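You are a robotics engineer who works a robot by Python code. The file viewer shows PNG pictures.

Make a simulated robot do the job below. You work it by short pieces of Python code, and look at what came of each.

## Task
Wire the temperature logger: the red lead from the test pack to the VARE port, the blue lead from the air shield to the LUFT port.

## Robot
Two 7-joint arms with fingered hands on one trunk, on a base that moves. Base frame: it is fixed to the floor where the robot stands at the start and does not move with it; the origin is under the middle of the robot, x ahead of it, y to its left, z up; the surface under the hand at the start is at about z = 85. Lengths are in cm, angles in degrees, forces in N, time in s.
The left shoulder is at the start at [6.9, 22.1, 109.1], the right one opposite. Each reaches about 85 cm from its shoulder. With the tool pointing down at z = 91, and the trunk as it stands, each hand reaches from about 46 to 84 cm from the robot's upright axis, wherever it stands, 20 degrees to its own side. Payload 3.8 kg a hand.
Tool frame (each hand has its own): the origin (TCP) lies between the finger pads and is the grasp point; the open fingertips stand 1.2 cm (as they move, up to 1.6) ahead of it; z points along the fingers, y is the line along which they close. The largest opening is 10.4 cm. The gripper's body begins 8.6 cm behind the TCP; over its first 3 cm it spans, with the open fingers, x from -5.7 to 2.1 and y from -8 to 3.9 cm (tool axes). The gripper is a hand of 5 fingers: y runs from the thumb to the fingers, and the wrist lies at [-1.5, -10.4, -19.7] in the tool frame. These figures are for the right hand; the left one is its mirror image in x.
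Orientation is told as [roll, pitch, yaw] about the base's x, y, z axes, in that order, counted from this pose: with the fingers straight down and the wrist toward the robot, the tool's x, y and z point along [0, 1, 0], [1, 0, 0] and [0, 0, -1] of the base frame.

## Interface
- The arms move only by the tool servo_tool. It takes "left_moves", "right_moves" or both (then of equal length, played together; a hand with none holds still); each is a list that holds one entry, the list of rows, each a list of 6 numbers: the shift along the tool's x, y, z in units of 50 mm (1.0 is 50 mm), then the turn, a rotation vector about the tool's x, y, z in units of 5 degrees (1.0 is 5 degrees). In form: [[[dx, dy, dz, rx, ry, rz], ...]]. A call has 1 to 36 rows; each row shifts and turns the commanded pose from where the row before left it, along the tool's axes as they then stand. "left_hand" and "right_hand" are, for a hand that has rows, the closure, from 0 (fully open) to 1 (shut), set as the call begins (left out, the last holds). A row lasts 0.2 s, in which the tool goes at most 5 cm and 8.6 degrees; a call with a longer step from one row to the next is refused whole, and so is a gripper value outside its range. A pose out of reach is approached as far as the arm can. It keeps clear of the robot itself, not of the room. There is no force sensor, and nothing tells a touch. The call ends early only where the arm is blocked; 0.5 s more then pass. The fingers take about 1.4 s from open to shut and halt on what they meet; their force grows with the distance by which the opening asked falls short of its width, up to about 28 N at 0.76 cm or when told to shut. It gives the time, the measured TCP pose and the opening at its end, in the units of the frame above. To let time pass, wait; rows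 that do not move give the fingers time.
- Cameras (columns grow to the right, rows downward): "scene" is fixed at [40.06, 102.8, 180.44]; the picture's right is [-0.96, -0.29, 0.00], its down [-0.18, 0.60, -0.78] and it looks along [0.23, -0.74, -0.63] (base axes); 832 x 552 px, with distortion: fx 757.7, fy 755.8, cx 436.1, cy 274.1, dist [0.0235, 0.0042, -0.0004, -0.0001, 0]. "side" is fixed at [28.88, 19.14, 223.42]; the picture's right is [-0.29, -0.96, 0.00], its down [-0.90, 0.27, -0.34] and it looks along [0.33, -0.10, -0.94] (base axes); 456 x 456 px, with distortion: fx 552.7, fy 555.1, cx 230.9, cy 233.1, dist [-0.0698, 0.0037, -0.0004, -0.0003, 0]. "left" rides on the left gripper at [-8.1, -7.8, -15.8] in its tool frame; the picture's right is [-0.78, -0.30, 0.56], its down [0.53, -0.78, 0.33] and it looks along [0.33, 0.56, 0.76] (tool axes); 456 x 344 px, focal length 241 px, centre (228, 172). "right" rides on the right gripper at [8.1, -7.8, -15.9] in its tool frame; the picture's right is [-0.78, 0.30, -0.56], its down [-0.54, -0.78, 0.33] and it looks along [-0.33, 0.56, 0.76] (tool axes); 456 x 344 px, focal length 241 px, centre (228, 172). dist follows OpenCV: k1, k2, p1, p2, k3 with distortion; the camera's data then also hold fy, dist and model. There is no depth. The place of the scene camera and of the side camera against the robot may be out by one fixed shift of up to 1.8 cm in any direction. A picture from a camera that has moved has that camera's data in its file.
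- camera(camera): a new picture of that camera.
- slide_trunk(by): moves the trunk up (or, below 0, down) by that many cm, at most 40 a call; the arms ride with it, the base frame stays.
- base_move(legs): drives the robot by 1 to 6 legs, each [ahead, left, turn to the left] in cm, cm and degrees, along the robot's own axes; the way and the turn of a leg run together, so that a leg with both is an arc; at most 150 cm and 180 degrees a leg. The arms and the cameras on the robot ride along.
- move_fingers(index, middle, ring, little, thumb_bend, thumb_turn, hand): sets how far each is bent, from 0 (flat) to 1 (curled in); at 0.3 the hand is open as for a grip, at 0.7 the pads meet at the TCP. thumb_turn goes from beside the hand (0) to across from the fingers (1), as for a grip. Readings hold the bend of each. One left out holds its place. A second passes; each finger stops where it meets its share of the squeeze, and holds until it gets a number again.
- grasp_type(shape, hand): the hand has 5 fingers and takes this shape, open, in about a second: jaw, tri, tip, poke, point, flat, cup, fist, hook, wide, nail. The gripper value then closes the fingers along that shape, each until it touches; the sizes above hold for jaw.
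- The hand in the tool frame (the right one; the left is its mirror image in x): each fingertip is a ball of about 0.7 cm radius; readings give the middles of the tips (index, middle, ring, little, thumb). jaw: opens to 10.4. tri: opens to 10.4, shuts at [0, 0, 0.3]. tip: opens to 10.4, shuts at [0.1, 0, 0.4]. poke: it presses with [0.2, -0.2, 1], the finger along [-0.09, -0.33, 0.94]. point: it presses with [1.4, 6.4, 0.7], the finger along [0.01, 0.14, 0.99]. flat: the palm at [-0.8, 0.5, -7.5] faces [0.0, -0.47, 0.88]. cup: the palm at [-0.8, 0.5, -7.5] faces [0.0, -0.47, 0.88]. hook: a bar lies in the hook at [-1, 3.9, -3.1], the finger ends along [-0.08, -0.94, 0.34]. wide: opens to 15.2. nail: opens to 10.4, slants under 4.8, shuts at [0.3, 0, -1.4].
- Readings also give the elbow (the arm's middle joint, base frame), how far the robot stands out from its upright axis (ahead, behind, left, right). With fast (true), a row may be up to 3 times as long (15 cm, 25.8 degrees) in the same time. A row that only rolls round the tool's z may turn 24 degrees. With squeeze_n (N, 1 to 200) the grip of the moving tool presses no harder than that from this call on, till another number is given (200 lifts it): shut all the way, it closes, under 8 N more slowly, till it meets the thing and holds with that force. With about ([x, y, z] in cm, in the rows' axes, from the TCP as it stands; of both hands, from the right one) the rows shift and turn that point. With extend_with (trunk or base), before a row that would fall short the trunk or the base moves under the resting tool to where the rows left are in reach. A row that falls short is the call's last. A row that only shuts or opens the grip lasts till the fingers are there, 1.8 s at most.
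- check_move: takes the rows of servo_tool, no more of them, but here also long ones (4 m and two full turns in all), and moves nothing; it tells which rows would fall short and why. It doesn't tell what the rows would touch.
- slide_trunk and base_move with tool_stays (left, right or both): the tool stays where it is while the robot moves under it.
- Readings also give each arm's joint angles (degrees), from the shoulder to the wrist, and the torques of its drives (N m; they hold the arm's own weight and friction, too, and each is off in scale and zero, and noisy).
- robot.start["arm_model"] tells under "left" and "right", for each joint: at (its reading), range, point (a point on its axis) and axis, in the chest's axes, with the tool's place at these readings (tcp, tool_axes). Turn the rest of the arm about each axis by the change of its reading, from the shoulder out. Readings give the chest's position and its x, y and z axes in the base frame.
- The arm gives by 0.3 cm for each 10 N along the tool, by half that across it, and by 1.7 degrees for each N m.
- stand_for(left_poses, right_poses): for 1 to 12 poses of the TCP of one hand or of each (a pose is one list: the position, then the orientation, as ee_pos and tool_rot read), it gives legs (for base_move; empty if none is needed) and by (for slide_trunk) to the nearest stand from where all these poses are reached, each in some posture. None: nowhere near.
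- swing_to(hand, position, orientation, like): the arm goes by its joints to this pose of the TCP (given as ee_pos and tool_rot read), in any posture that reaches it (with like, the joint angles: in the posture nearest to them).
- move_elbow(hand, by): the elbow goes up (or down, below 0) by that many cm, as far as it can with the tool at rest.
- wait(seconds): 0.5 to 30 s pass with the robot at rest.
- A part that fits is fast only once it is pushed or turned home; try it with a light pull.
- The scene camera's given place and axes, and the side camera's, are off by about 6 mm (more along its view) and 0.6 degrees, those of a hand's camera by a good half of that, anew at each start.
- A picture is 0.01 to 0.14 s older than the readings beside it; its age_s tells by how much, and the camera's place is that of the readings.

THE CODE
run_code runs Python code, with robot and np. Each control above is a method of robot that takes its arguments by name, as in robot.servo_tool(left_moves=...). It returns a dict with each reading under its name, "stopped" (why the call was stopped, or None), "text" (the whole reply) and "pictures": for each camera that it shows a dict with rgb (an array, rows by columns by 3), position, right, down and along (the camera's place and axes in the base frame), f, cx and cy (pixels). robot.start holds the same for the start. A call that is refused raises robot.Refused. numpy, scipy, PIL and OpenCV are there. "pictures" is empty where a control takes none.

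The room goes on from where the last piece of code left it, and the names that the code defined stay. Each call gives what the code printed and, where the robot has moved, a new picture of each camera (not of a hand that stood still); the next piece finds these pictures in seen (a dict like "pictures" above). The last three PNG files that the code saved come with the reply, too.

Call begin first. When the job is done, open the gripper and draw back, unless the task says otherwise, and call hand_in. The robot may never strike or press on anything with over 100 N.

Request:
begin()

```text
The code runs in /workdir/runs/start0.
clock: 0.0
left_ee_pos: [41.42, 25.69, 115.06]
left_tool_rot: [0.0, 0.0, 0.0]
left_width: 10.39
left_shape: jaw
left_bend: [0.3, 0.3, 0.3, 0.3, 0.3, 0.97]
left_fingertips: [[-0.6, 5.83, 0.31], [1.13, 5.96, 0.38], [2.76, 6.03, 0.06], [4.34, 5.74, -1.82], [-0.03, -5.91, 0.15]]
left_joint angles: [97.8, 63.4, -32.7, 121.6, 84.6, -115.2, 48.1]
left_joint torques: [8.81, -0.36, 4.98, -1.73, -0.38, 0.6, -0.15]
left_elbow: [21.67, 47.56, 110.92]
right_ee_pos: [46.66, -17.29, 115.41]
right_tool_rot: [-0.1, 0.0, 0.0]
right_width: 10.37
right_shape: jaw
right_bend: [0.3, 0.3, 0.3, 0.3, 0.3, 0.97]
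right_fingertips: [[0.62, 5.76, 0.33], [-1.08, 5.88, 0.34], [-2.86, 5.87, -0.02], [-4.33, 5.64, -1.9], [-0.07, -5.93, 0.25]]
right_joint angles: [106.3, 46.0, -46.4, 112.9, -104.5, 115.0, -124.9]
right_joint torques: [11.27, 0.01, 5.46, -1.18, -0.64, -0.49, -0.03]
right_elbow: [28.42, -41.73, 112.93]
trunk travel left (down, up): [-17.5, 28.1]
robot x, y, heading: [0.12, 0.35, 0.0]
stands out: [54.3, 31.6, 55.4, 49.5]
chest position: [2.99, 0.0, 109.96]
chest axes: [[0.9785, 0.0, -0.2062], [0.0, 1.0, 0.0], [0.2062, 0.0, 0.9785]]
at 0 s; pictures: scene, right, left, side
```

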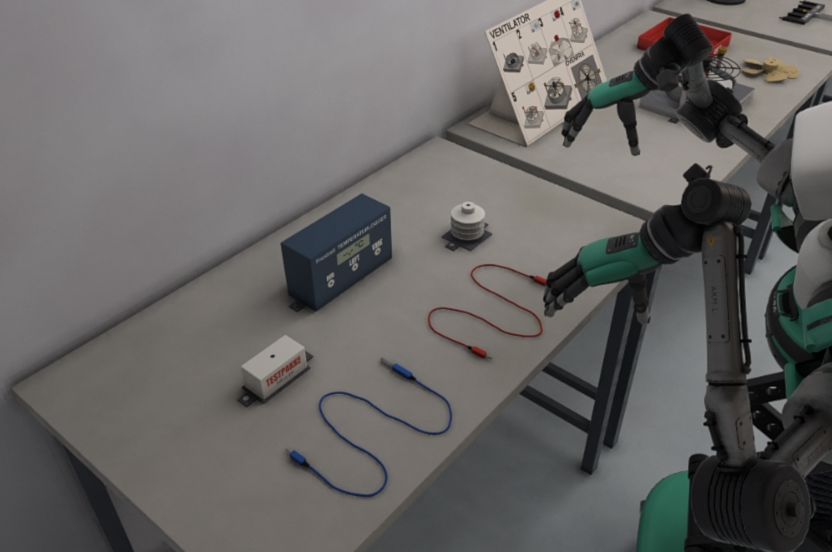

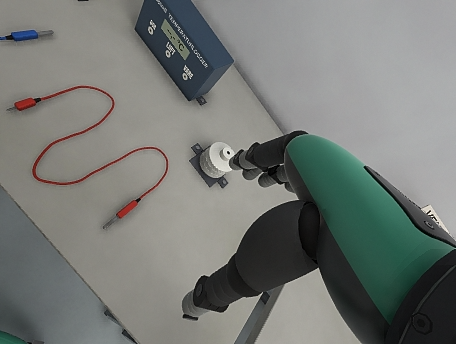

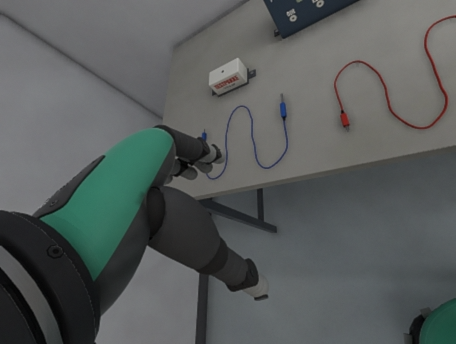

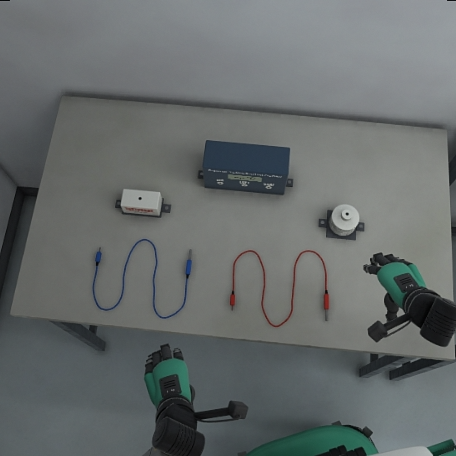

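```python
import cv2, numpy as np
from PIL import Image
S=robot.start
print(S.keys())
for k,p in S['pictures'].items():
    print(k,{a:(b if a!='rgb' else b.shape) for a,b in p.items()})
print(S['arm_model'])
def crop(p,box,scale,name):
    im=Image.fromarray(p['rgb']).crop(box)
    im=im.resize((int(im.width*scale),int(im.height*scale)),Image.BICUBIC); im.save(name)
crop(S['pictures']['scene'],(220,170,580,510),3.5,'a.png')
crop(S['pictures']['side'],(70,120,390,340),4,'b.png')
crop(S['pictures']['right'],(0,0,280,260),4,'c.png')
```

```text
dict_keys(['stopped', 'text', 'clock', 'left_ee_pos', 'left_tool_rot', 'left_width', 'left_shape', 'left_bend', 'left_fingertips', 'left_joint angles', 'left_joint torques', 'left_elbow', 'right_ee_pos', 'right_tool_rot', 'right_width', 'right_shape', 'right_bend', 'right_fingertips', 'right_joint angles', 'right_joint torques', 'right_elbow', 'trunk travel left (down, up)', 'robot x, y, heading', 'stands out', 'chest position', 'chest axes', 'pictures', 'arm_model'])
scene {'position': array([ 40.06, 102.8 , 180.44]), 'right': array([-0.956 , -0.2932,  0.    ]), 'down': array([-0.1838,  0.5992, -0.7792]), 'along': array([ 0.2285, -0.745 , -0.6267]), 'f': 757.7, 'cx': 436.1, 'cy': 274.1, 'fy': 755.8, 'dist': array([ 0.0235,  0.0042, -0.0004, -0.0001,  0.    ]), 'model': 'radial', 'age_s': 0.04, 'rgb': (552, 832, 3)}
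right {'position': array([ 38.83,  -9.02, 131.15]), 'right': array([ 0.296 , -0.7767,  0.5559]), 'down': array([-0.7766, -0.5345, -0.3334]), 'along': array([ 0.5562, -0.3331, -0.7614]), 'f': 240.9, 'cx': 228.0, 'cy': 172.0, 'age_s': 0.046, 'rgb': (344, 456, 3)}
left {'position': array([ 33.65,  17.59, 130.86]), 'right': array([-0.296 , -0.7762, -0.5566]), 'down': array([-0.7764,  0.535 , -0.3332]), 'along': array([ 0.5564,  0.3335, -0.7611]), 'f': 240.9, 'cx': 228.0, 'cy': 172.0, 'age_s': 0.018, 'rgb': (344, 456, 3)}
side {'position': array([ 28.88,  19.14, 223.42]), 'right': array([-0.2884, -0.9575,  0.    ]), 'down': array([-0.9003,  0.2712, -0.3404]), 'along': array([ 0.3259, -0.0982, -0.9403]), 'f': 552.7, 'cx': 230.9, 'cy': 233.1, 'fy': 555.1, 'dist': array([-0.0698,  0.0037, -0.0004, -0.0003,  0.    ]), 'model': 'radial', 'age_s': 0.026, 'rgb': (456, 456, 3)}
{'left': {'at': [97.79, 63.36, -32.65, 121.59, 84.62, -115.17, 48.15], 'range': [[-66.0, 170.0], [-23.0, 147.0], [-147.0, 147.0], [2.0, 144.0], [-164.0, 164.0], [-115.0, 115.0], [-172.0, 172.0]], 'point': [[3.97, 15.2, 0.02], [3.97, 22.11, 0.02], [7.86, 29.94, 0.56], [18.01, 47.49, 4.46], [20.5, 42.29, 13.72], [22.21, 27.25, 30.1], [26.36, 27.26, 26.48]], 'axis': [[0.0, -1.0, 0.0], [-0.1359, 0.0, 0.9907], [-0.4443, -0.8938, -0.061], [0.8189, -0.3775, -0.4323], [-0.0768, 0.6743, -0.7344], [-0.4895, -0.6672, -0.5614], [-0.7535, -0.0004, 0.6575]], 'slides': [False, False, False, False, False, False, False], 'tcp': [36.5, 25.76, 12.95], 'tool_axes': [[-0.0003, 1.0, 0.0003], [0.9785, 0.0002, 0.2061], [0.2061, 0.0003, -0.9785]]}, 'right': {'at': [106.29, 46.01, -46.41, 112.88, -104.54, 114.97, -124.94], 'range': [[-66.0, 170.0], [-23.0, 147.0], [-147.0, 147.0], [2.0, 144.0], [-164.0, 164.0], [-115.0, 115.0], [-172.0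, 172.0]], 'point': [[3.97, -15.21, 0.02], [3.97, -22.11, 0.02], [9.81, -28.42, 1.73], [24.34, -41.63, 8.11], [26.75, -35.22, 16.58], [27.27, -18.64, 31.5], [31.41, -18.64, 27.88]], 'axis': [[0.0, -1.0, 0.0], [0.2808, 0.0, -0.9598], [0.6666, -0.7194, 0.195], [-0.6795, -0.4789, 0.5558], [0.0231, 0.7432, 0.6686], [-0.5392, 0.5725, -0.6177], [0.7534, 0.0002, -0.6576]], 'slides': [False, False, False, False, False, False, False], 'tcp': [41.55, -17.14, 14.35], 'tool_axes': [[-0.0003, 1.0, -0.0001], [0.9786, 0.0004, 0.206], [0.206, -0.0001, -0.9786]]}}
at 0 s; pictures: a.png, b.png, c.png
```

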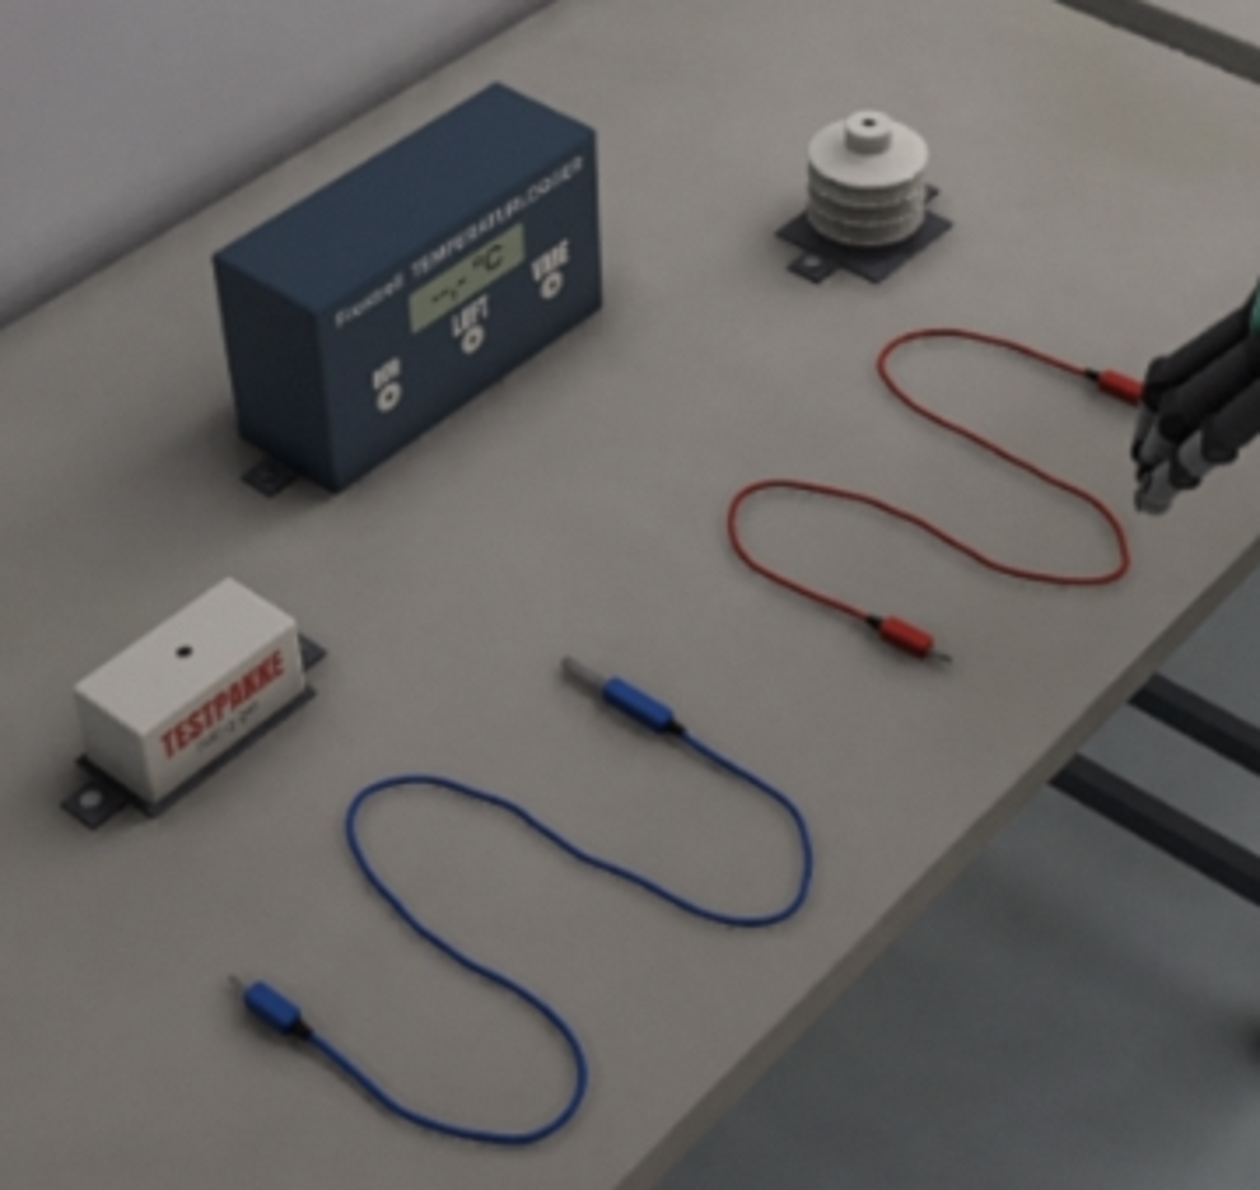

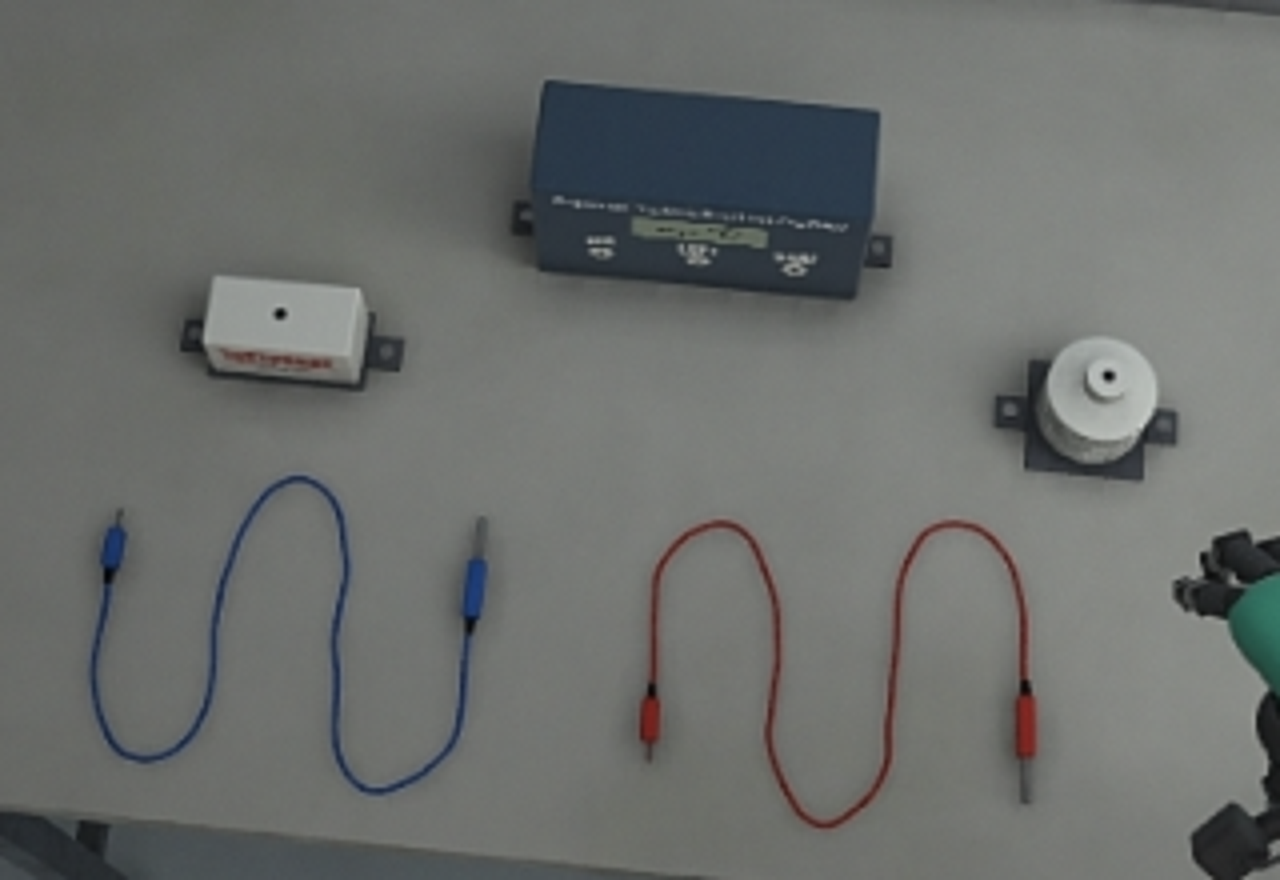

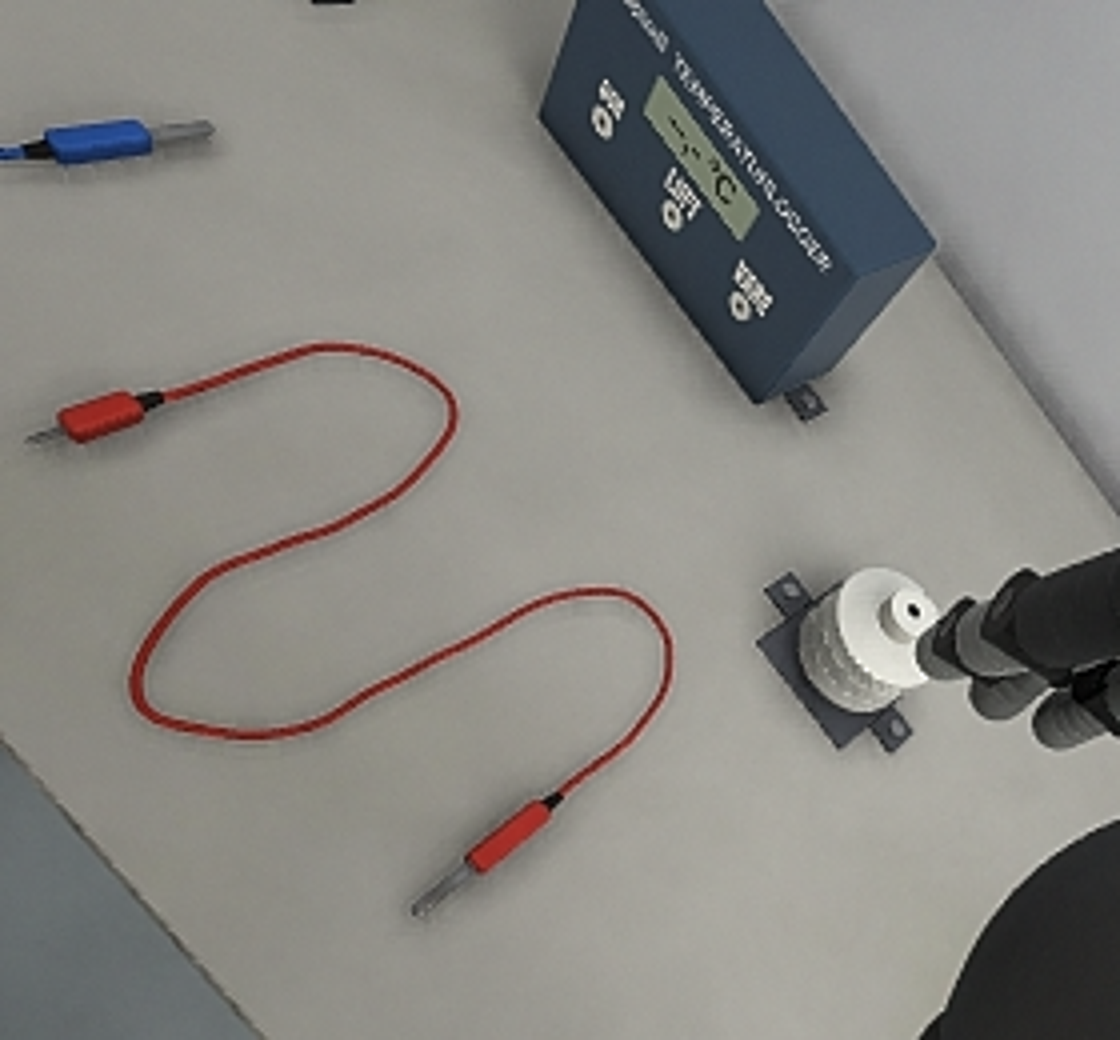

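```python
from scipy.spatial.transform import Rotation as Rot
from scipy.optimize import least_squares
np.set_printoptions(precision=2,suppress=True,linewidth=150)
def Kof(p): return np.array([[p['f'],0,p['cx']],[0,p.get('fy',p['f']),p['cy']],[0,0,1.]])
def Rof(p): return np.array([p['right'],p['down'],p['along']],float)
def ray(p,uv):
    d=p.get('dist',np.zeros(5))
    n=cv2.undistortPoints(np.array([[uv]],float),Kof(p),np.array(d,float))[0,0]
    v=Rof(p).T@np.array([n[0],n[1],1.]); return np.array(p['position'],float),v/np.linalg.norm(v)
def proj(p,X):
    X=np.atleast_2d(np.array(X,float)); c=(X-np.array(p['position']))@Rof(p).T
    uv,_=cv2.projectPoints(c.reshape(-1,1,3),np.zeros(3),np.zeros(3),Kof(p),np.array(p.get('dist',np.zeros(5)),float))
    return uv.reshape(-1,2).squeeze()
def onz(p,uv,z):
    o,v=ray(p,uv); return o+v*(z-o[2])/v[2]
def tri(obs):
    A=np.zeros((3,3));b=np.zeros(3)
    for p,uv in obs:
        o,v=ray(p,uv);M=np.eye(3)-np.outer(v,v);A+=M;b+=M@o
    X=np.linalg.solve(A,b)
    return X,[np.round(proj(p,X)-np.array(uv),1).tolist() for p,uv in obs]
P=S['pictures']
sc=lambda x,y:(P['scene'],(220+x/3.5-.5,170+y/3.5-.5))
sd=lambda x,y:(P['side'],(70+x/4-.5,120+y/4-.5))
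rr=lambda x,y:(P['right'],(x/4-.5,y/4-.5))
pts={'pack hole':[sc(184,652),sd(280,313)],
'shield hole':[sc(869,123),sd(1108,376),rr(913,610)],
'DOR':[sc(388,397),sd(600,253),rr(602,122)],
'LUFT':[sc(472,340),sd(698,260),rr(673,215)],
'VARE':[sc(551,286),sd(794,268),rr(741,306)],
'red plug tip':[sc(949,660),sd(649,761),rr(27,440)],
'red plug rear':[sc(882,626),sd(651,697),rr(138,404)],
'red probe tip':[sd(1025,802),rr(414,912)],
'red probe rear':[sc(1101,378),sd(1025,695),rr(545,806)],
'blue probe tip':[sc(564,662),sd(482,518),rr(213,127)],
'blue probe rear':[sc(672,722),sd(472,618),rr(50,148)],
'blue plug tip':[sc(231,978),sd(121,510)],
'blue plug rear':[sc(296,1022),sd(110,568)],
'logger bl':[sc(336,491),sd(539,269),rr(540,117)],
'logger br':[sc(601,306),sd(857,297),rr(759,404)],
'logger tr':[sc(596,131),sd(872,216),rr(859,277)],
'logger tr back':[sc(497,83),sd(879,111),rr(936,243)],
}
for k,o in pts.items(): print(k,*tri(o))
```

```text
pack hole [91.59 25.43 91.13] [[3.2, 1.4], [-0.8, -2.0]]
shield hole [ 71.3  -24.14  93.21] [[4.0, 2.5], [-1.1, -2.5], [1.5, -0.8]]
DOR [90.33  3.97 89.77] [[3.9, 2.8], [-0.6, -2.2], [1.0, -1.0]]
LUFT [87.95 -2.07 89.72] [[3.6, 2.5], [-0.8, -2.1], [1.1, -0.7]]
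VARE [85.56 -8.02 89.67] [[3.5, 2.5], [-0.8, -2.0], [1.2, -0.8]]
red plug tip [57.49 10.6  86.23] [[5.1, 1.9], [-1.1, -2.5], [2.1, -0.8]]
red plug rear [61.36  9.23 86.15] [[4.7, 2.0], [-0.9, -2.3], [1.6, -1.0]]
red probe tip [ 47.38 -11.04  87.59] [[0.0, -0.4], [-0.5, 0.4]]
red probe rear [ 54.63 -13.6   86.17] [[4.7, 1.8], [-1.2, -2.5], [1.6, -1.1]]
blue probe tip [75.98 16.3  86.06] [[3.8, 2.1], [-0.5, -2.2], [0.7, -0.7]]
blue probe rear [69.51 18.75 86.3 ] [[3.9, 1.9], [-0.7, -1.9], [1.2, -0.7]]
blue plug tip [83.21 38.96 86.41] [[3.5, 1.4], [-0.8, -2.1]]
blue plug rear [79.42 40.44 86.65] [[3.4, 1.4], [-0.7, -2.0]]
logger bl [92.13  7.76 85.71] [[3.7, 3.1], [-0.2, -1.9], [1.0, -1.4]]
logger br [ 84.13 -12.23  85.49] [[3.9, 2.4], [-1.2, -2.2], [1.3, -0.5]]
logger tr [ 84.11 -12.22  97.77] [[3.2, 2.6], [-0.7, -2.0], [1.3, -0.9]]
logger tr back [ 91.05 -14.98  97.9 ] [[3.3, 2.7], [-1.0, -2.1], [1.3, -0.6]]
at 0 s; pictures: none, as the robot has not moved
```

```python
import time
R0=np.array([[0,1,0],[1,0,0],[0,0,-1.]]).T
def R_of(rpy): return Rot.from_euler('xyz',rpy,degrees=True).as_matrix()@R0
def rpy_of(R): return Rot.from_matrix(R@R0.T).as_euler('xyz',degrees=True)
last=dict(S)
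def upd(r):
    global last
    last=r
    if r.get('stopped'): print('STOPPED:',r['stopped'])
    return r
def pose(h,r=None):
    r=r or last
    return np.array(r[h+'_ee_pos'],float),R_of(r[h+'_tool_rot'])
for sh in ['tri','tip','nail']:
    r=upd(robot.grasp_type(shape=sh,hand='right'))
    print(sh,r['right_bend'],r['right_fingertips'],r['right_width'])
    for c in [0.5,0.7,0.85,1.0]:
        r=upd(robot.servo_tool(right_moves=[[[0]*6]],right_hand=c))
        print('  ',c,r['right_bend'],r['right_fingertips'],r['right_width'])
print(r['text'])
print(r['pictures'].keys())
```

```text
tri [0.31, 0.3, 0.92, 0.92, 0.3, 0.97] [[0.93, 5.81, 0.26], [-0.88, 5.91, 0.41], [-2.47, -0.8, -5.13], [-3.69, -0.88, -5.49], [-0.07, -5.93, 0.25]] 10.2
   0.5 [0.5, 0.5, 0.95, 0.96, 0.52, 1.0] [[0.92, 3.22, 0.36], [-0.98, 3.34, 0.32], [-2.55, -0.74, -5.49], [-3.61, -0.84, -6.27], [-0.06, -3.44, 0.27]] 5.09
   0.7 [0.59, 0.6, 0.95, 0.96, 0.58, 1.0] [[0.72, 2.08, 0.4], [-0.89, 2.07, 0.27], [-2.55, -0.74, -5.49], [-3.61, -0.84, -6.27], [0.01, -2.14, 0.24]] 3.18
   0.85 [0.65, 0.65, 0.95, 0.96, 0.65, 1.0] [[0.9, 1.43, 0.45], [-0.86, 1.38, 0.38], [-2.55, -0.74, -5.49], [-3.61, -0.84, -6.27], [0.03, -1.41, 0.37]] 1.52
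   1.0 [0.71, 0.72, 0.96, 0.97, 0.71, 1.0] [[0.83, 0.29, 0.35], [-0.9, 0.18, 0.32], [-2.47, -0.69, -5.79], [-3.51, -0.72, -6.35], [0.09, -0.09, 0.15]] 0.0
tip [0.33, 0.92, 0.96, 0.97, 0.32, 0.98] [[0.17, 5.51, 0.41], [-0.86, -0.57, -4.61], [-2.33, -0.69, -5.63], [-3.55, -0.92, -6.25], [-0.09, -5.52, 0.3]] 9.59
   0.5 [0.5, 0.93, 0.95, 0.96, 0.52, 1.0] [[-0.01, 3.3, 0.38], [-0.91, -0.4, -4.68], [-2.51, -0.68, -5.52], [-3.69, -0.78, -6.17], [0.0, -3.28, 0.29]] 5.0
   0.7 [0.59, 0.93, 0.95, 0.96, 0.61, 1.0] [[0.02, 2.07, 0.37], [-0.91, -0.4, -4.68], [-2.51, -0.67, -5.67], [-3.67, -0.76, -6.27], [-0.03, -2.05, 0.23]] 2.6
   0.85 [0.65, 0.93, 0.95, 0.96, 0.64, 1.0] [[0.13, 1.26, 0.43], [-0.91, -0.4, -4.68], [-2.51, -0.67, -5.67], [-3.67, -0.76, -6.27], [-0.01, -1.37, 0.24]] 1.51
   1.0 [0.7, 0.94, 0.96, 0.97, 0.7, 1.0] [[0.2, 0.05, 0.32], [-0.92, -0.41, -4.9], [-2.59, -0.67, -5.71], [-3.63, -0.78, -6.35], [-0.1, -0.72, 0.3]] 0.05
nail [0.34, 0.94, 0.96, 0.97, 0.32, 0.99] [[-0.03, 5.16, 0.36], [-0.86, -0.34, -4.77], [-2.5, -0.74, -5.58], [-3.58, -0.79, -6.22], [-0.12, -5.26, 0.4]] 9.33
   0.5 [0.58, 0.93, 0.95, 0.96, 0.38, 1.0] [[0.04, 3.2, -1.12], [-0.95, -0.4, -4.7], [-2.5, -0.74, -5.58], [-3.58, -0.81, -6.19], [0.01, -3.22, -1.32]] 5.16
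   0.7 [0.7, 0.93, 0.95, 0.96, 0.5, 1.0] [[0.22, 2.17, -1.38], [-0.93, -0.39, -4.81], [-2.5, -0.74, -5.58], [-3.58, -0.81, -6.19], [0.15, -2.28, -1.5]] 3.1
   0.85 [0.74, 0.93, 0.95, 0.96, 0.5, 1.0] [[0.3, 1.35, -1.38], [-0.93, -0.39, -4.81], [-2.5, -0.74, -5.58], [-3.74, -0.84, -6.17], [0.31, -1.4, -1.49]] 1.48
   1.0 [0.76, 0.93, 0.95, 0.96, 0.52, 1.0] [[0.43, 0.52, -1.3], [-0.91, -0.37, -4.69], [-2.45, -0.76, -5.47], [-3.74, -0.84, -6.17], [0.24, -0.7, -1.42]] 0.0
clock: 20.3
left_ee_pos: [41.41, 25.69, 115.06]
left_tool_rot: [0.0, 0.0, 0.0]
left_width: 10.39
left_shape: jaw
left_bend: [0.3, 0.3, 0.3, 0.3, 0.3, 0.97]
left_fingertips: [[-0.6, 5.83, 0.31], [1.13, 5.96, 0.38], [2.76, 6.03, 0.06], [4.34, 5.74, -1.82], [-0.03, -5.91, 0.15]]
left_joint angles: [97.8, 63.4, -32.6, 121.6, 84.6, -115.2, 48.1]
left_joint torques: [8.69, -0.34, 5.14, -1.68, -0.43, 0.6, -0.13]
left_elbow: [21.67, 47.56, 110.92]
right_ee_pos: [46.65, -17.29, 115.41]
right_tool_rot: [-0.1, 0.0, 0.0]
right_width: 0.0
right_shape: nail
right_bend: [0.76, 0.93, 0.95, 0.96, 0.52, 1.0]
right_fingertips: [[0.43, 0.52, -1.3], [-0.91, -0.37, -4.69], [-2.45, -0.76, -5.47], [-3.74, -0.84, -6.17], [0.24, -0.7, -1.42]]
right_joint angles: [106.3, 46.0, -46.4, 112.9, -104.5, 115.0, -124.9]
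right_joint torques: [10.96, 0.41, 5.36, -1.12, -0.6, -0.45, -0.03]
right_elbow: [28.42, -41.73, 112.93]
right joints allow a turn about the tool's z of: [110.0, -40.0]
trunk travel left (down, up): [-17.5, 28.1]
robot x, y, heading: [0.12, 0.35, 0.0]
stands out: [51.6, 31.6, 55.4, 49.5]
chest position: [2.99, 0.0, 109.96]
chest axes: [[0.9785, 0.0, -0.2062], [0.0, 1.0, 0.0], [0.2062, 0.0, 0.9785]]
dict_keys([])
at 20 s; pictures: scene, right, side
```

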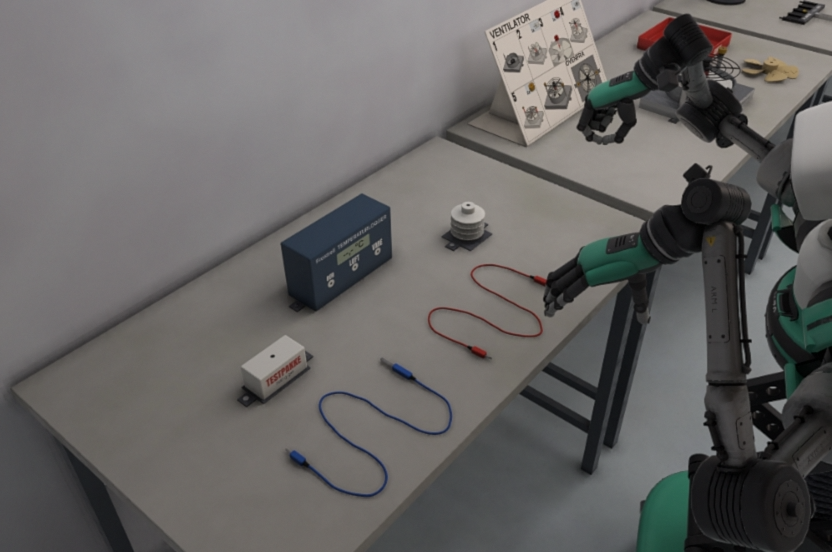

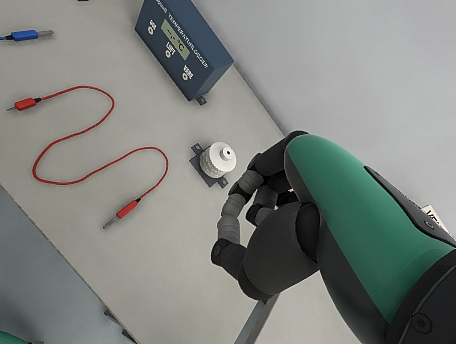

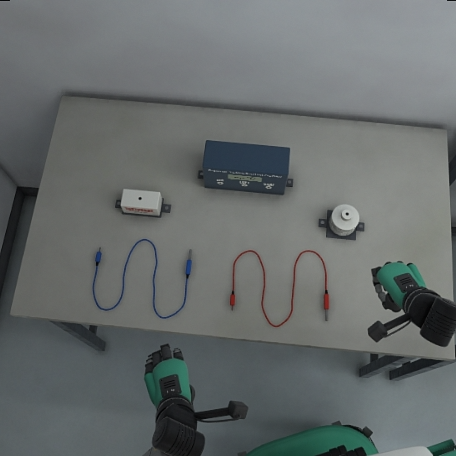

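```python
TY=-21.8
Tw=Rot.from_euler('z',TY,degrees=True).as_matrix()   # table->world
def W(u,v,z): return Tw@np.array([u,v,z],float)
def Tt(X): return np.array(X,float)@Tw
def rows_between(p0,Ra,p1,Rb,step=3.5,astep=7.0,n=None):
    rv=Rot.from_matrix(Ra.T@Rb).as_rotvec()
    if n is None: n=max(1,int(np.ceil(np.linalg.norm(p1-p0)/step)),int(np.ceil(np.degrees(np.linalg.norm(rv))/astep)))
    rows=[];R=Ra.copy();dR=Rot.from_rotvec(rv/n).as_matrix()
    for i in range(n):
        d=R.T@((p1-p0)/n)
        rows.append(list(d/5)+list(np.degrees(rv/n)/5)); R=R@dR
    return [[float(x) for x in r] for r in rows]
def servo(h,rows,**kw):
    r=None
    for i in range(0,len(rows),36):
        r=upd(robot.servo_tool(**{h+'_moves':[rows[i:i+36]]},**kw))
        if r.get('stopped'): break
    return r
def goto(h,p,R=None,step=3.5,astep=7.0,quiet=False,**kw):
    p0,Ra=pose(h); R=Ra if R is None else R; p=np.array(p,float)
    r=servo(h,rows_between(p0,Ra,p,R,step,astep),**kw)
    p1,R1=pose(h)
    if not quiet: print(h,'at',Tt(p1),'err',Tt(p1-p),'ang err %.2f'%np.degrees(Rot.from_matrix(R.T@R1).magnitude()),'w',last[h+'_width'],'q',last[h+'_joint angles'])
    return r
def check(h,p,R):
    p0,Ra=pose(h)
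    return robot.check_move(**{h+'_moves':[rows_between(p0,Ra,np.array(p,float),R,5,10)[:36]]})['text']
def cam(c):
    r=robot.camera(camera=c); return r['pictures'][c]
def base_to(u,v,hd,**kw):
    x,y,h=last['robot x, y, heading']
    d=Rot.from_euler('z',-h,degrees=True).apply(W(u,v,0)-np.array([x,y,0]))
    r=upd(robot.base_move(legs=[[float(d[0]),float(d[1]),float(hd+TY-h)]],**kw))
    x,y,h=last['robot x, y, heading']; print('base',Tt([x,y,0])[:2],h-TY); return r
r=base_to(2,30,0)
print(r['text'])
```

```text
base [ 7.36 28.57] 0.0
clock: 22.8
left_ee_pos: [65.64, 32.58, 114.97]
left_tool_rot: [-0.1, 0.1, -22.0]
left_width: 10.39
left_shape: jaw
left_bend: [0.3, 0.3, 0.3, 0.3, 0.3, 0.97]
left_fingertips: [[-0.6, 5.83, 0.31], [1.13, 5.96, 0.38], [2.76, 6.03, 0.06], [4.34, 5.74, -1.82], [-0.03, -5.91, 0.15]]
left_joint angles: [97.7, 63.4, -32.7, 121.6, 84.6, -115.1, 48.1]
left_joint torques: [8.78, -0.06, 5.25, -1.92, -0.35, 0.58, -0.16]
left_elbow: [55.11, 60.0, 110.53]
right_ee_pos: [54.44, -9.2, 115.23]
right_tool_rot: [-0.1, 0.1, -21.8]
right_width: 0.0
right_shape: nail
right_bend: [0.77, 1.0, 1.0, 1.0, 0.51, 1.0]
right_fingertips: [[0.42, 0.29, -1.34], [-0.79, -0.28, -5.91], [-2.58, -0.42, -6.53], [-3.69, -0.6, -7.08], [0.16, -0.49, -1.49]]
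right_joint angles: [106.3, 46.1, -46.4, 112.9, -104.5, 115.0, -125.0]
right_joint torques: [11.64, -0.07, 5.46, -1.23, -0.6, -0.32, -0.09]
right_elbow: [28.64, -25.22, 112.96]
trunk travel left (down, up): [-17.5, 28.1]
robot x, y, heading: [17.44, 23.79, -21.8]
stands out: [51.6, 38.3, 55.5, 49.4]
chest position: [20.22, 22.94, 109.96]
chest axes: [[0.9079, -0.3647, -0.2068], [0.3726, 0.928, -0.0008], [0.1922, -0.0763, 0.9784]]
at 23 s; pictures: scene, right, left, side
```

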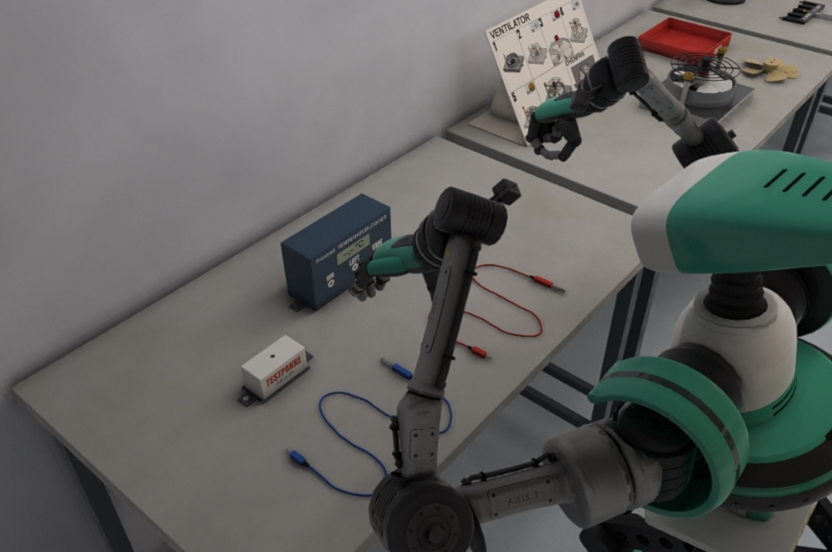

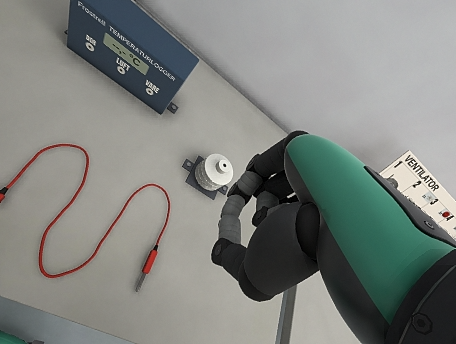

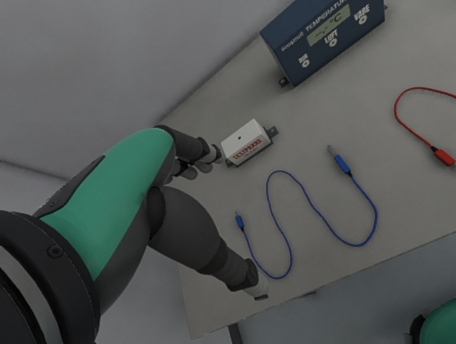

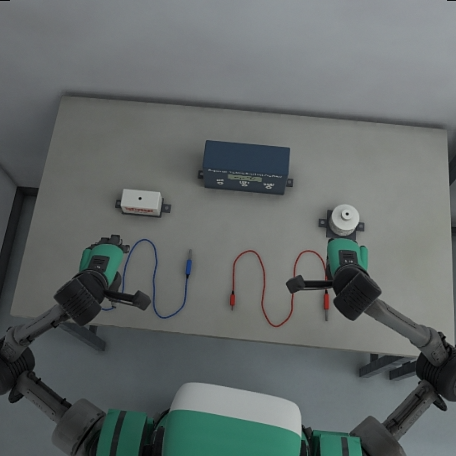

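```python
AM=S['arm_model']
def fk_chest(h,q):
    m=AM[h];R=np.eye(3);t=np.zeros(3);pts=[]
    for i in range(7):
        a=np.array(m['axis'][i]);p=np.array(m['point'][i]);pts.append(R@p+t)
        Ri=Rot.from_rotvec(a/np.linalg.norm(a)*np.radians(q[i]-m['at'][i])).as_matrix()
        t=R@(p-Ri@p)+t;R=R@Ri
    return R@np.array(m['tcp'])+t,R@np.array(m['tool_axes']).T,np.array(pts)
def chest(r=None):
    r=r or last; return np.array(r['chest position']),np.array(r['chest axes']).T
def fk(h,q,ch=None):
    c,C=ch or chest();p,R,pts=fk_chest(h,q);return c+C@p,C@R,pts@C.T+c
for h in ['left','right']:
    p,R,pts=fk(h,last[h+'_joint angles']);print(p,rpy_of(R),pose(h)[0],pts[3],last[h+'_elbow'])
def ik(h,p,R,q0,ch=None,w=0.003):
    rg=np.array(AM[h]['range']);q0=np.clip(q0,rg[:,0]+2.1,rg[:,1]-2.1)
    def f(q):
        a,B,_=fk(h,q,ch);return np.r_[a-p,np.degrees(Rot.from_matrix(R.T@B).as_rotvec())*.3,w*(q-q0)]
    s=least_squares(f,q0,bounds=(rg[:,0]+2,rg[:,1]-2),max_nfev=60)
    return s.x,np.linalg.norm(s.fun[:6])
def ik_all(h,p,R,ch=None,n=14,seed=0):
    rg=np.array(AM[h]['range']);rs=np.random.RandomState(seed);out=[]
    for i in range(n):
        q0=np.array(last[h+'_joint angles'],float);q0[:4]=[60,40,-40,80]+rs.randn(4)*20
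        q0[4:]=rs.uniform(rg[4:,0],rg[4:,1])*.8
        q,e=ik(h,p,R,q0,ch)
        if e<0.1: out.append((np.min(np.minimum(q-rg[:,0],rg[:,1]-q)),q))
    out.sort(key=lambda a:-a[0]);return out
def grip_R(h,yaw,tilt=0):
    # index side (tip of plug) points to table-frame heading 'yaw'; the fingers lean toward that side by tilt
    d=W(np.cos(np.radians(yaw)),np.sin(np.radians(yaw)),0);dn=np.array([0,0,-1.]);a=np.radians(tilt)
    z=np.cos(a)*dn+np.sin(a)*d; xi=np.cos(a)*d-np.sin(a)*dn
    x=xi if h=='right' else -xi
    return np.array([x,np.cross(z,x),z]).T
t0=time.time()
for h,v in [('right',24.3),('left',24.3),('left',30.7)]:
  for tilt in [0,20,40]:
    o=ik_all(h,W(79,v,90),grip_R(h,0,tilt),n=8)
    print(h,v,tilt,[(round(m),q.round().tolist()) for m,q in o[:3]])
print(time.time()-t0)
```

```text
[ 65.47  32.54 114.99] [ -0.     0.11 -21.89] [ 65.64  32.58 114.97] [ 55.11  60.12 110.54] [55.11, 60.0, 110.53]
[ 54.27  -9.27 115.42] [ -0.1    0.07 -21.87] [ 54.44  -9.2  115.23] [ 28.32 -25.21 112.9 ] [28.64, -25.22, 112.96]
right 24.3 0 []
right 24.3 20 []
right 24.3 40 [(17, [112.0, -6.0, -122.0, 51.0, -112.0, 86.0, -16.0]), (15, [90.0, -2.0, -78.0, 51.0, 21.0, -100.0, 150.0]), (2, [89.0, -3.0, -75.0, 51.0, -162.0, 101.0, -31.0])]
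left 24.3 0 []
left 24.3 20 []
left 24.3 40 []
left 30.7 0 []
left 30.7 20 []
left 30.7 40 [(15, [92.0, -8.0, -81.0, 44.0, 24.0, -99.0, 151.0]), (12, [110.0, -11.0, -122.0, 44.0, -111.0, 87.0, -18.0]), (2, [73.0, -21.0, -30.0, 44.0, 144.0, 96.0, -50.0])]
15.310362577438354
at 23 s; pictures: none, as the robot has not moved
```

```python
def path_check(h,p,R,n=12,q=None,start=None,ch=None):
    p0,Ra=start or pose(h);q=np.array(last[h+'_joint angles'] if q is None else q,float);rv=Rot.from_matrix(Ra.T@R).as_rotvec();rg=np.array(AM[h]['range']);worst=0
    for i in range(1,n+1):
        q,e=ik(h,p0+(p-p0)*i/n,Ra@Rot.from_rotvec(rv*i/n).as_matrix(),q,ch);worst=max(worst,e)
    return worst,q
print(check('right',W(53,7.5,95),grip_R('right',180,0)))
print(path_check('right',W(53,7.5,95),grip_R('right',180,0)))
```

```text
right hand would fall short: row 5, 6, 7, 8, 9 (row 5: joint 7 at its end (1 is at the shoulder); short by 1.2 cm and 5.0 degrees; another posture of the arm reaches the last pose; with extend_with the robot looks for a place from which the rows are in reach)
right fingertips at the last pose, as now bent (base frame): [[51.7, -12.4, 96.5], [52.6, -13.3, 101.0], [54.1, -14.1, 101.6], [55.1, -14.7, 102.2], [51.5, -13.3, 96.6]]
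(np.float64(12.652330123855002), array([ 161.  ,   62.  , -145.  ,  137.14, -100.11,   42.35, -170.  ]))
at 23 s; pictures: scene, side
```

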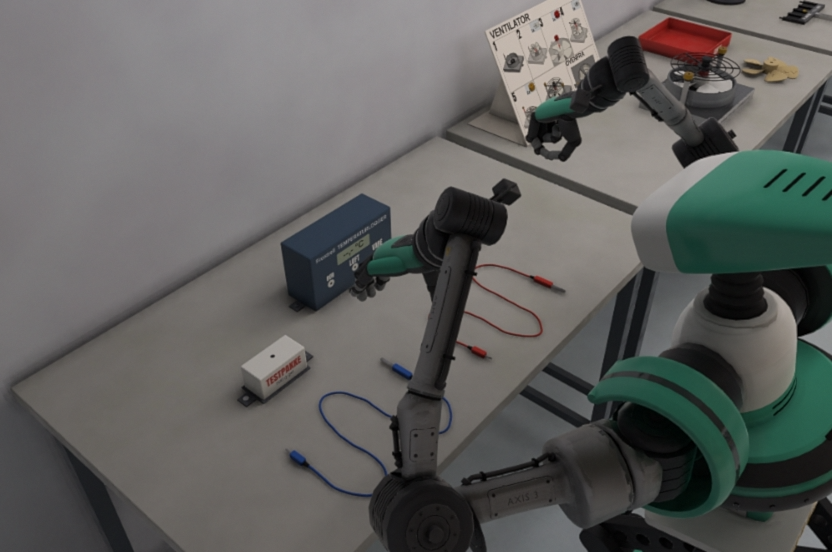

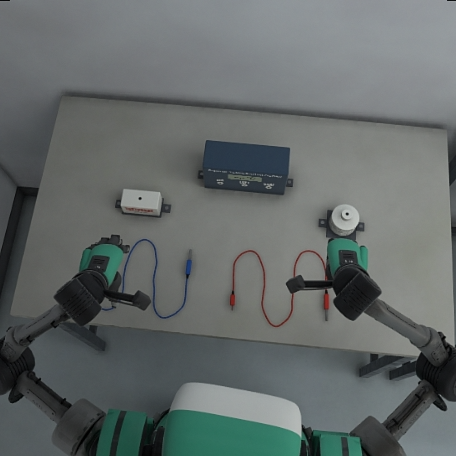

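```python
crop(P['scene'],(480,250,832,552),3,'a.png')
crop(P['side'],(0,280,456,456),3,'b.png')
for uv in [(12,316),(62,96),(447,128),(200,335),(400,353)]: print(Tt(onz(P['side'],uv,85.3)))
for uv in [(13,389),(440,137),(648,222),(355,550)]: print(Tt(onz(P['scene'],uv,85.3)))
print('leg foot',Tt(onz(P['scene'],(588,472),0)),Tt(onz(P['scene'],(610,447),0)))
print('side legs',Tt(onz(P['side'],(102,350),0)),Tt(onz(P['side'],(361,374),0)),Tt(onz(P['side'],(390,377),0)))
print('base',[onz(P['side'],(300,431),z) for z in (15,25,35,45)],[onz(P['scene'],(640,515),z) for z in (15,25,35,45)])
```

```text
[42.28 86.55 85.3 ]
[107.82  86.31  85.3 ]
[107.09 -26.62  85.3 ]
[41.98 38.2  85.3 ]
[ 41.73 -11.82  85.3 ]
[109.05  86.57  85.3 ]
[107.99 -26.56  85.3 ]
[ 48.57 -25.05  85.3 ]
[43.84 72.46 85.3 ]
leg foot [ 49.08 -21.11   0.  ] [ 48.52 -33.    -0.  ]
side legs [46.14 82.84  0.  ] [ 45.8  -21.06   0.  ] [ 45.54 -32.65   0.  ]
base [array([22.02, -4.68, 15.  ]), array([22.35, -3.54, 25.  ]), array([22.68, -2.4 , 35.  ]), array([23.01, -1.25, 45.  ])] [array([ 23.75, -17.06,  15.  ]), array([24.74, -9.81, 25.  ]), array([25.73, -2.57, 35.  ]), array([26.71,  4.68, 45.  ])]
at 23 s; pictures: a.png, b.png
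```

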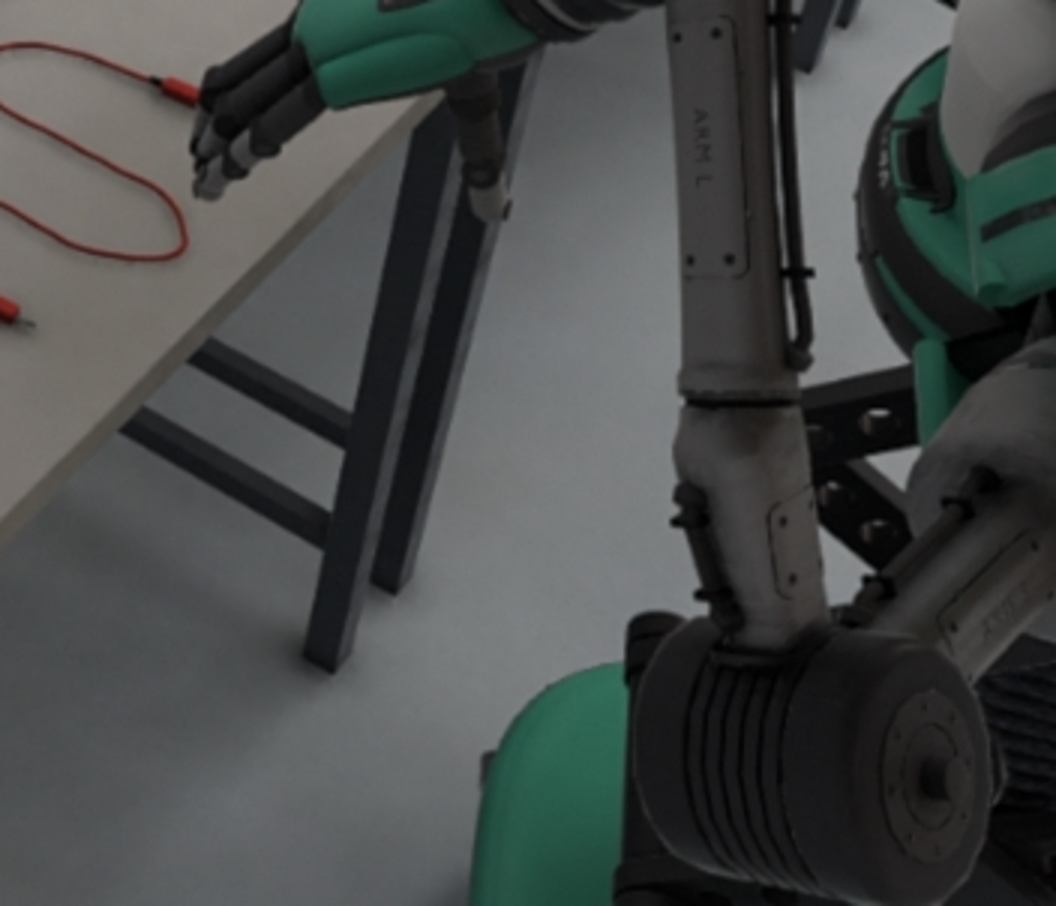

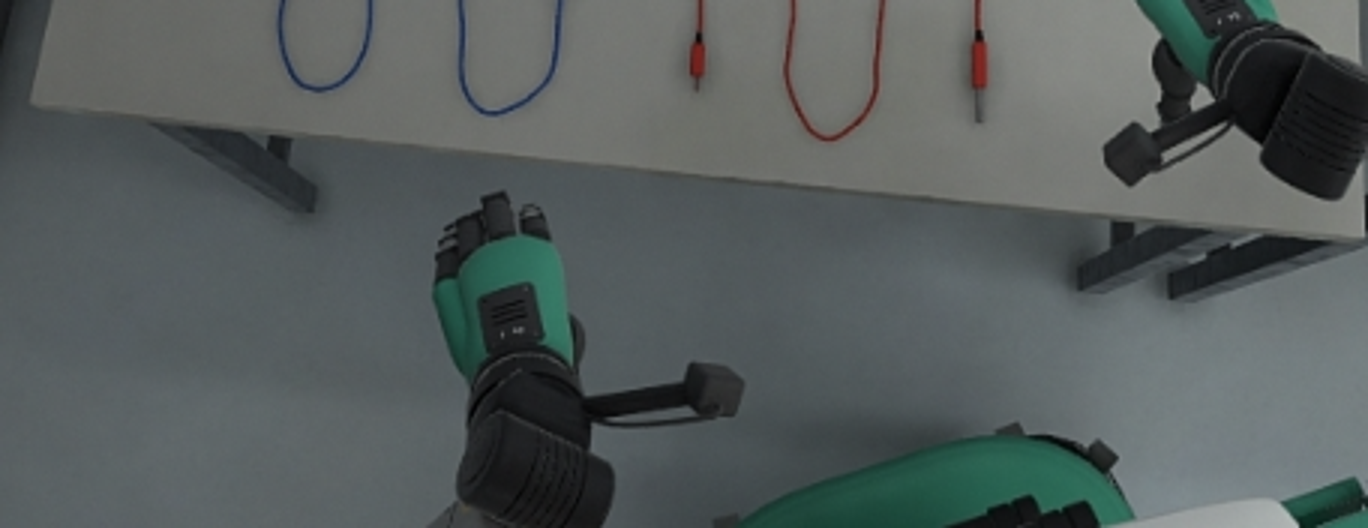

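```python
print('wall',Tt(onz(P['side'],(18,187),0)),Tt(onz(P['side'],(2,280),0)))
r=base_to(15,28.5,0)
shots=[]
def shot(h):
    r=robot.camera(camera=h);p=dict(r['pictures'][h]);p['hand']=h
    if h in('left','right'): p['tcp'],p['Rt']=pose(h,r if h+'_ee_pos' in r else last)
    shots.append(p);return p
for h in ['left','right']:
    p=shot(h);print(h,p['Rt'].T@(p['position']-p['tcp']),(Rof(p)@p['Rt']).round(4).tolist())
CT={};CR={}
for h,p in zip(['left','right'],shots):
    CT[h]=p['Rt'].T@(p['position']-p['tcp']);U,_,Vt=np.linalg.svd(Rof(p)@p['Rt']);CR[h]=U@Vt
def vcam(h,p,R):
    Rc=CR[h]@R.T
    return dict(position=p+R@CT[h],right=Rc[0],down=Rc[1],along=Rc[2],f=240.9,cx=228.,cy=172.)
F={'DOR':W(82.4,37.2,89.7),'LUFT':W(82.4,30.7,89.7),'VARE':W(82.4,24.3,89.7),'shield':W(75.1,4.05,93.2),'pack':W(75.6,57.6,91.1)}
for pp,yaw,pit in [((72,18,102),0,0),((72,18,100),0,-20),((70,20,97),0,-30),((70,25,97),-20,-30)]:
    R=Tw@R_of([0,pit,yaw]);c=vcam('right',W(*pp),R)
    print(pp,Tt(c['position']),{k:proj(c,X).round().tolist() for k,X in F.items()},path_check('right',W(*pp),R,n=4))
```

```text
wall [113.67 132.54  -0.  ] [ 70.88 130.01   0.  ]
base [14.94 28.87] -0.1999999999999993
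left [ -8.05  -7.6  -15.72] [[-0.7749, -0.2978, 0.5575], [0.5361, -0.777, 0.3301], [0.335, 0.5546, 0.7618]]
right [  7.97  -7.91 -15.73] [[-0.7755, 0.2974, -0.5569], [-0.5361, -0.7761, 0.3322], [-0.3334, 0.5561, 0.7612]]
(72, 18, 102) [ 64.09  25.97 117.73] {'DOR': [64.0, 77.0], 'LUFT': [117.0, 112.0], 'VARE': [161.0, 142.0], 'shield': [278.0, 257.0], 'pack': [-309.0, -83.0]} (np.float64(0.00019709172003593172), array([  95.14,   37.25,  -60.84,  104.38, -122.72,   96.97, -124.04]))
(72, 18, 100) [ 59.19  25.97 112.07] {'DOR': [38.0, 104.0], 'LUFT': [95.0, 139.0], 'VARE': [144.0, 168.0], 'shield': [282.0, 276.0], 'pack': [-427.0, -98.0]} (np.float64(0.0006708298618944191), array([  87.72,   45.58,  -64.48,  121.81, -144.3 ,   86.91, -113.97]))
(70, 20, 97) [ 55.29  27.97 106.67] {'DOR': [62.0, 107.0], 'LUFT': [117.0, 141.0], 'VARE': [163.0, 170.0], 'shield': [305.0, 267.0], 'pack': [-362.0, -106.0]} (np.float64(0.0023824294253969695), array([  85.74,   47.06,  -74.57,  130.43, -162.  ,   85.78, -102.37]))
(70, 25, 97) [ 58.9   37.52 106.67] {'DOR': [48.0, 131.0], 'LUFT': [117.0, 156.0], 'VARE': [167.0, 175.0], 'shield': [300.0, 234.0], 'pack': [-1082.0, -149.0]} (np.float64(0.0009599018255245291), array([  94.92,   23.71,  -84.14,  116.01, -161.87,  112.  ,  -86.63]))
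at 24 s; pictures: scene, right, left, side
```

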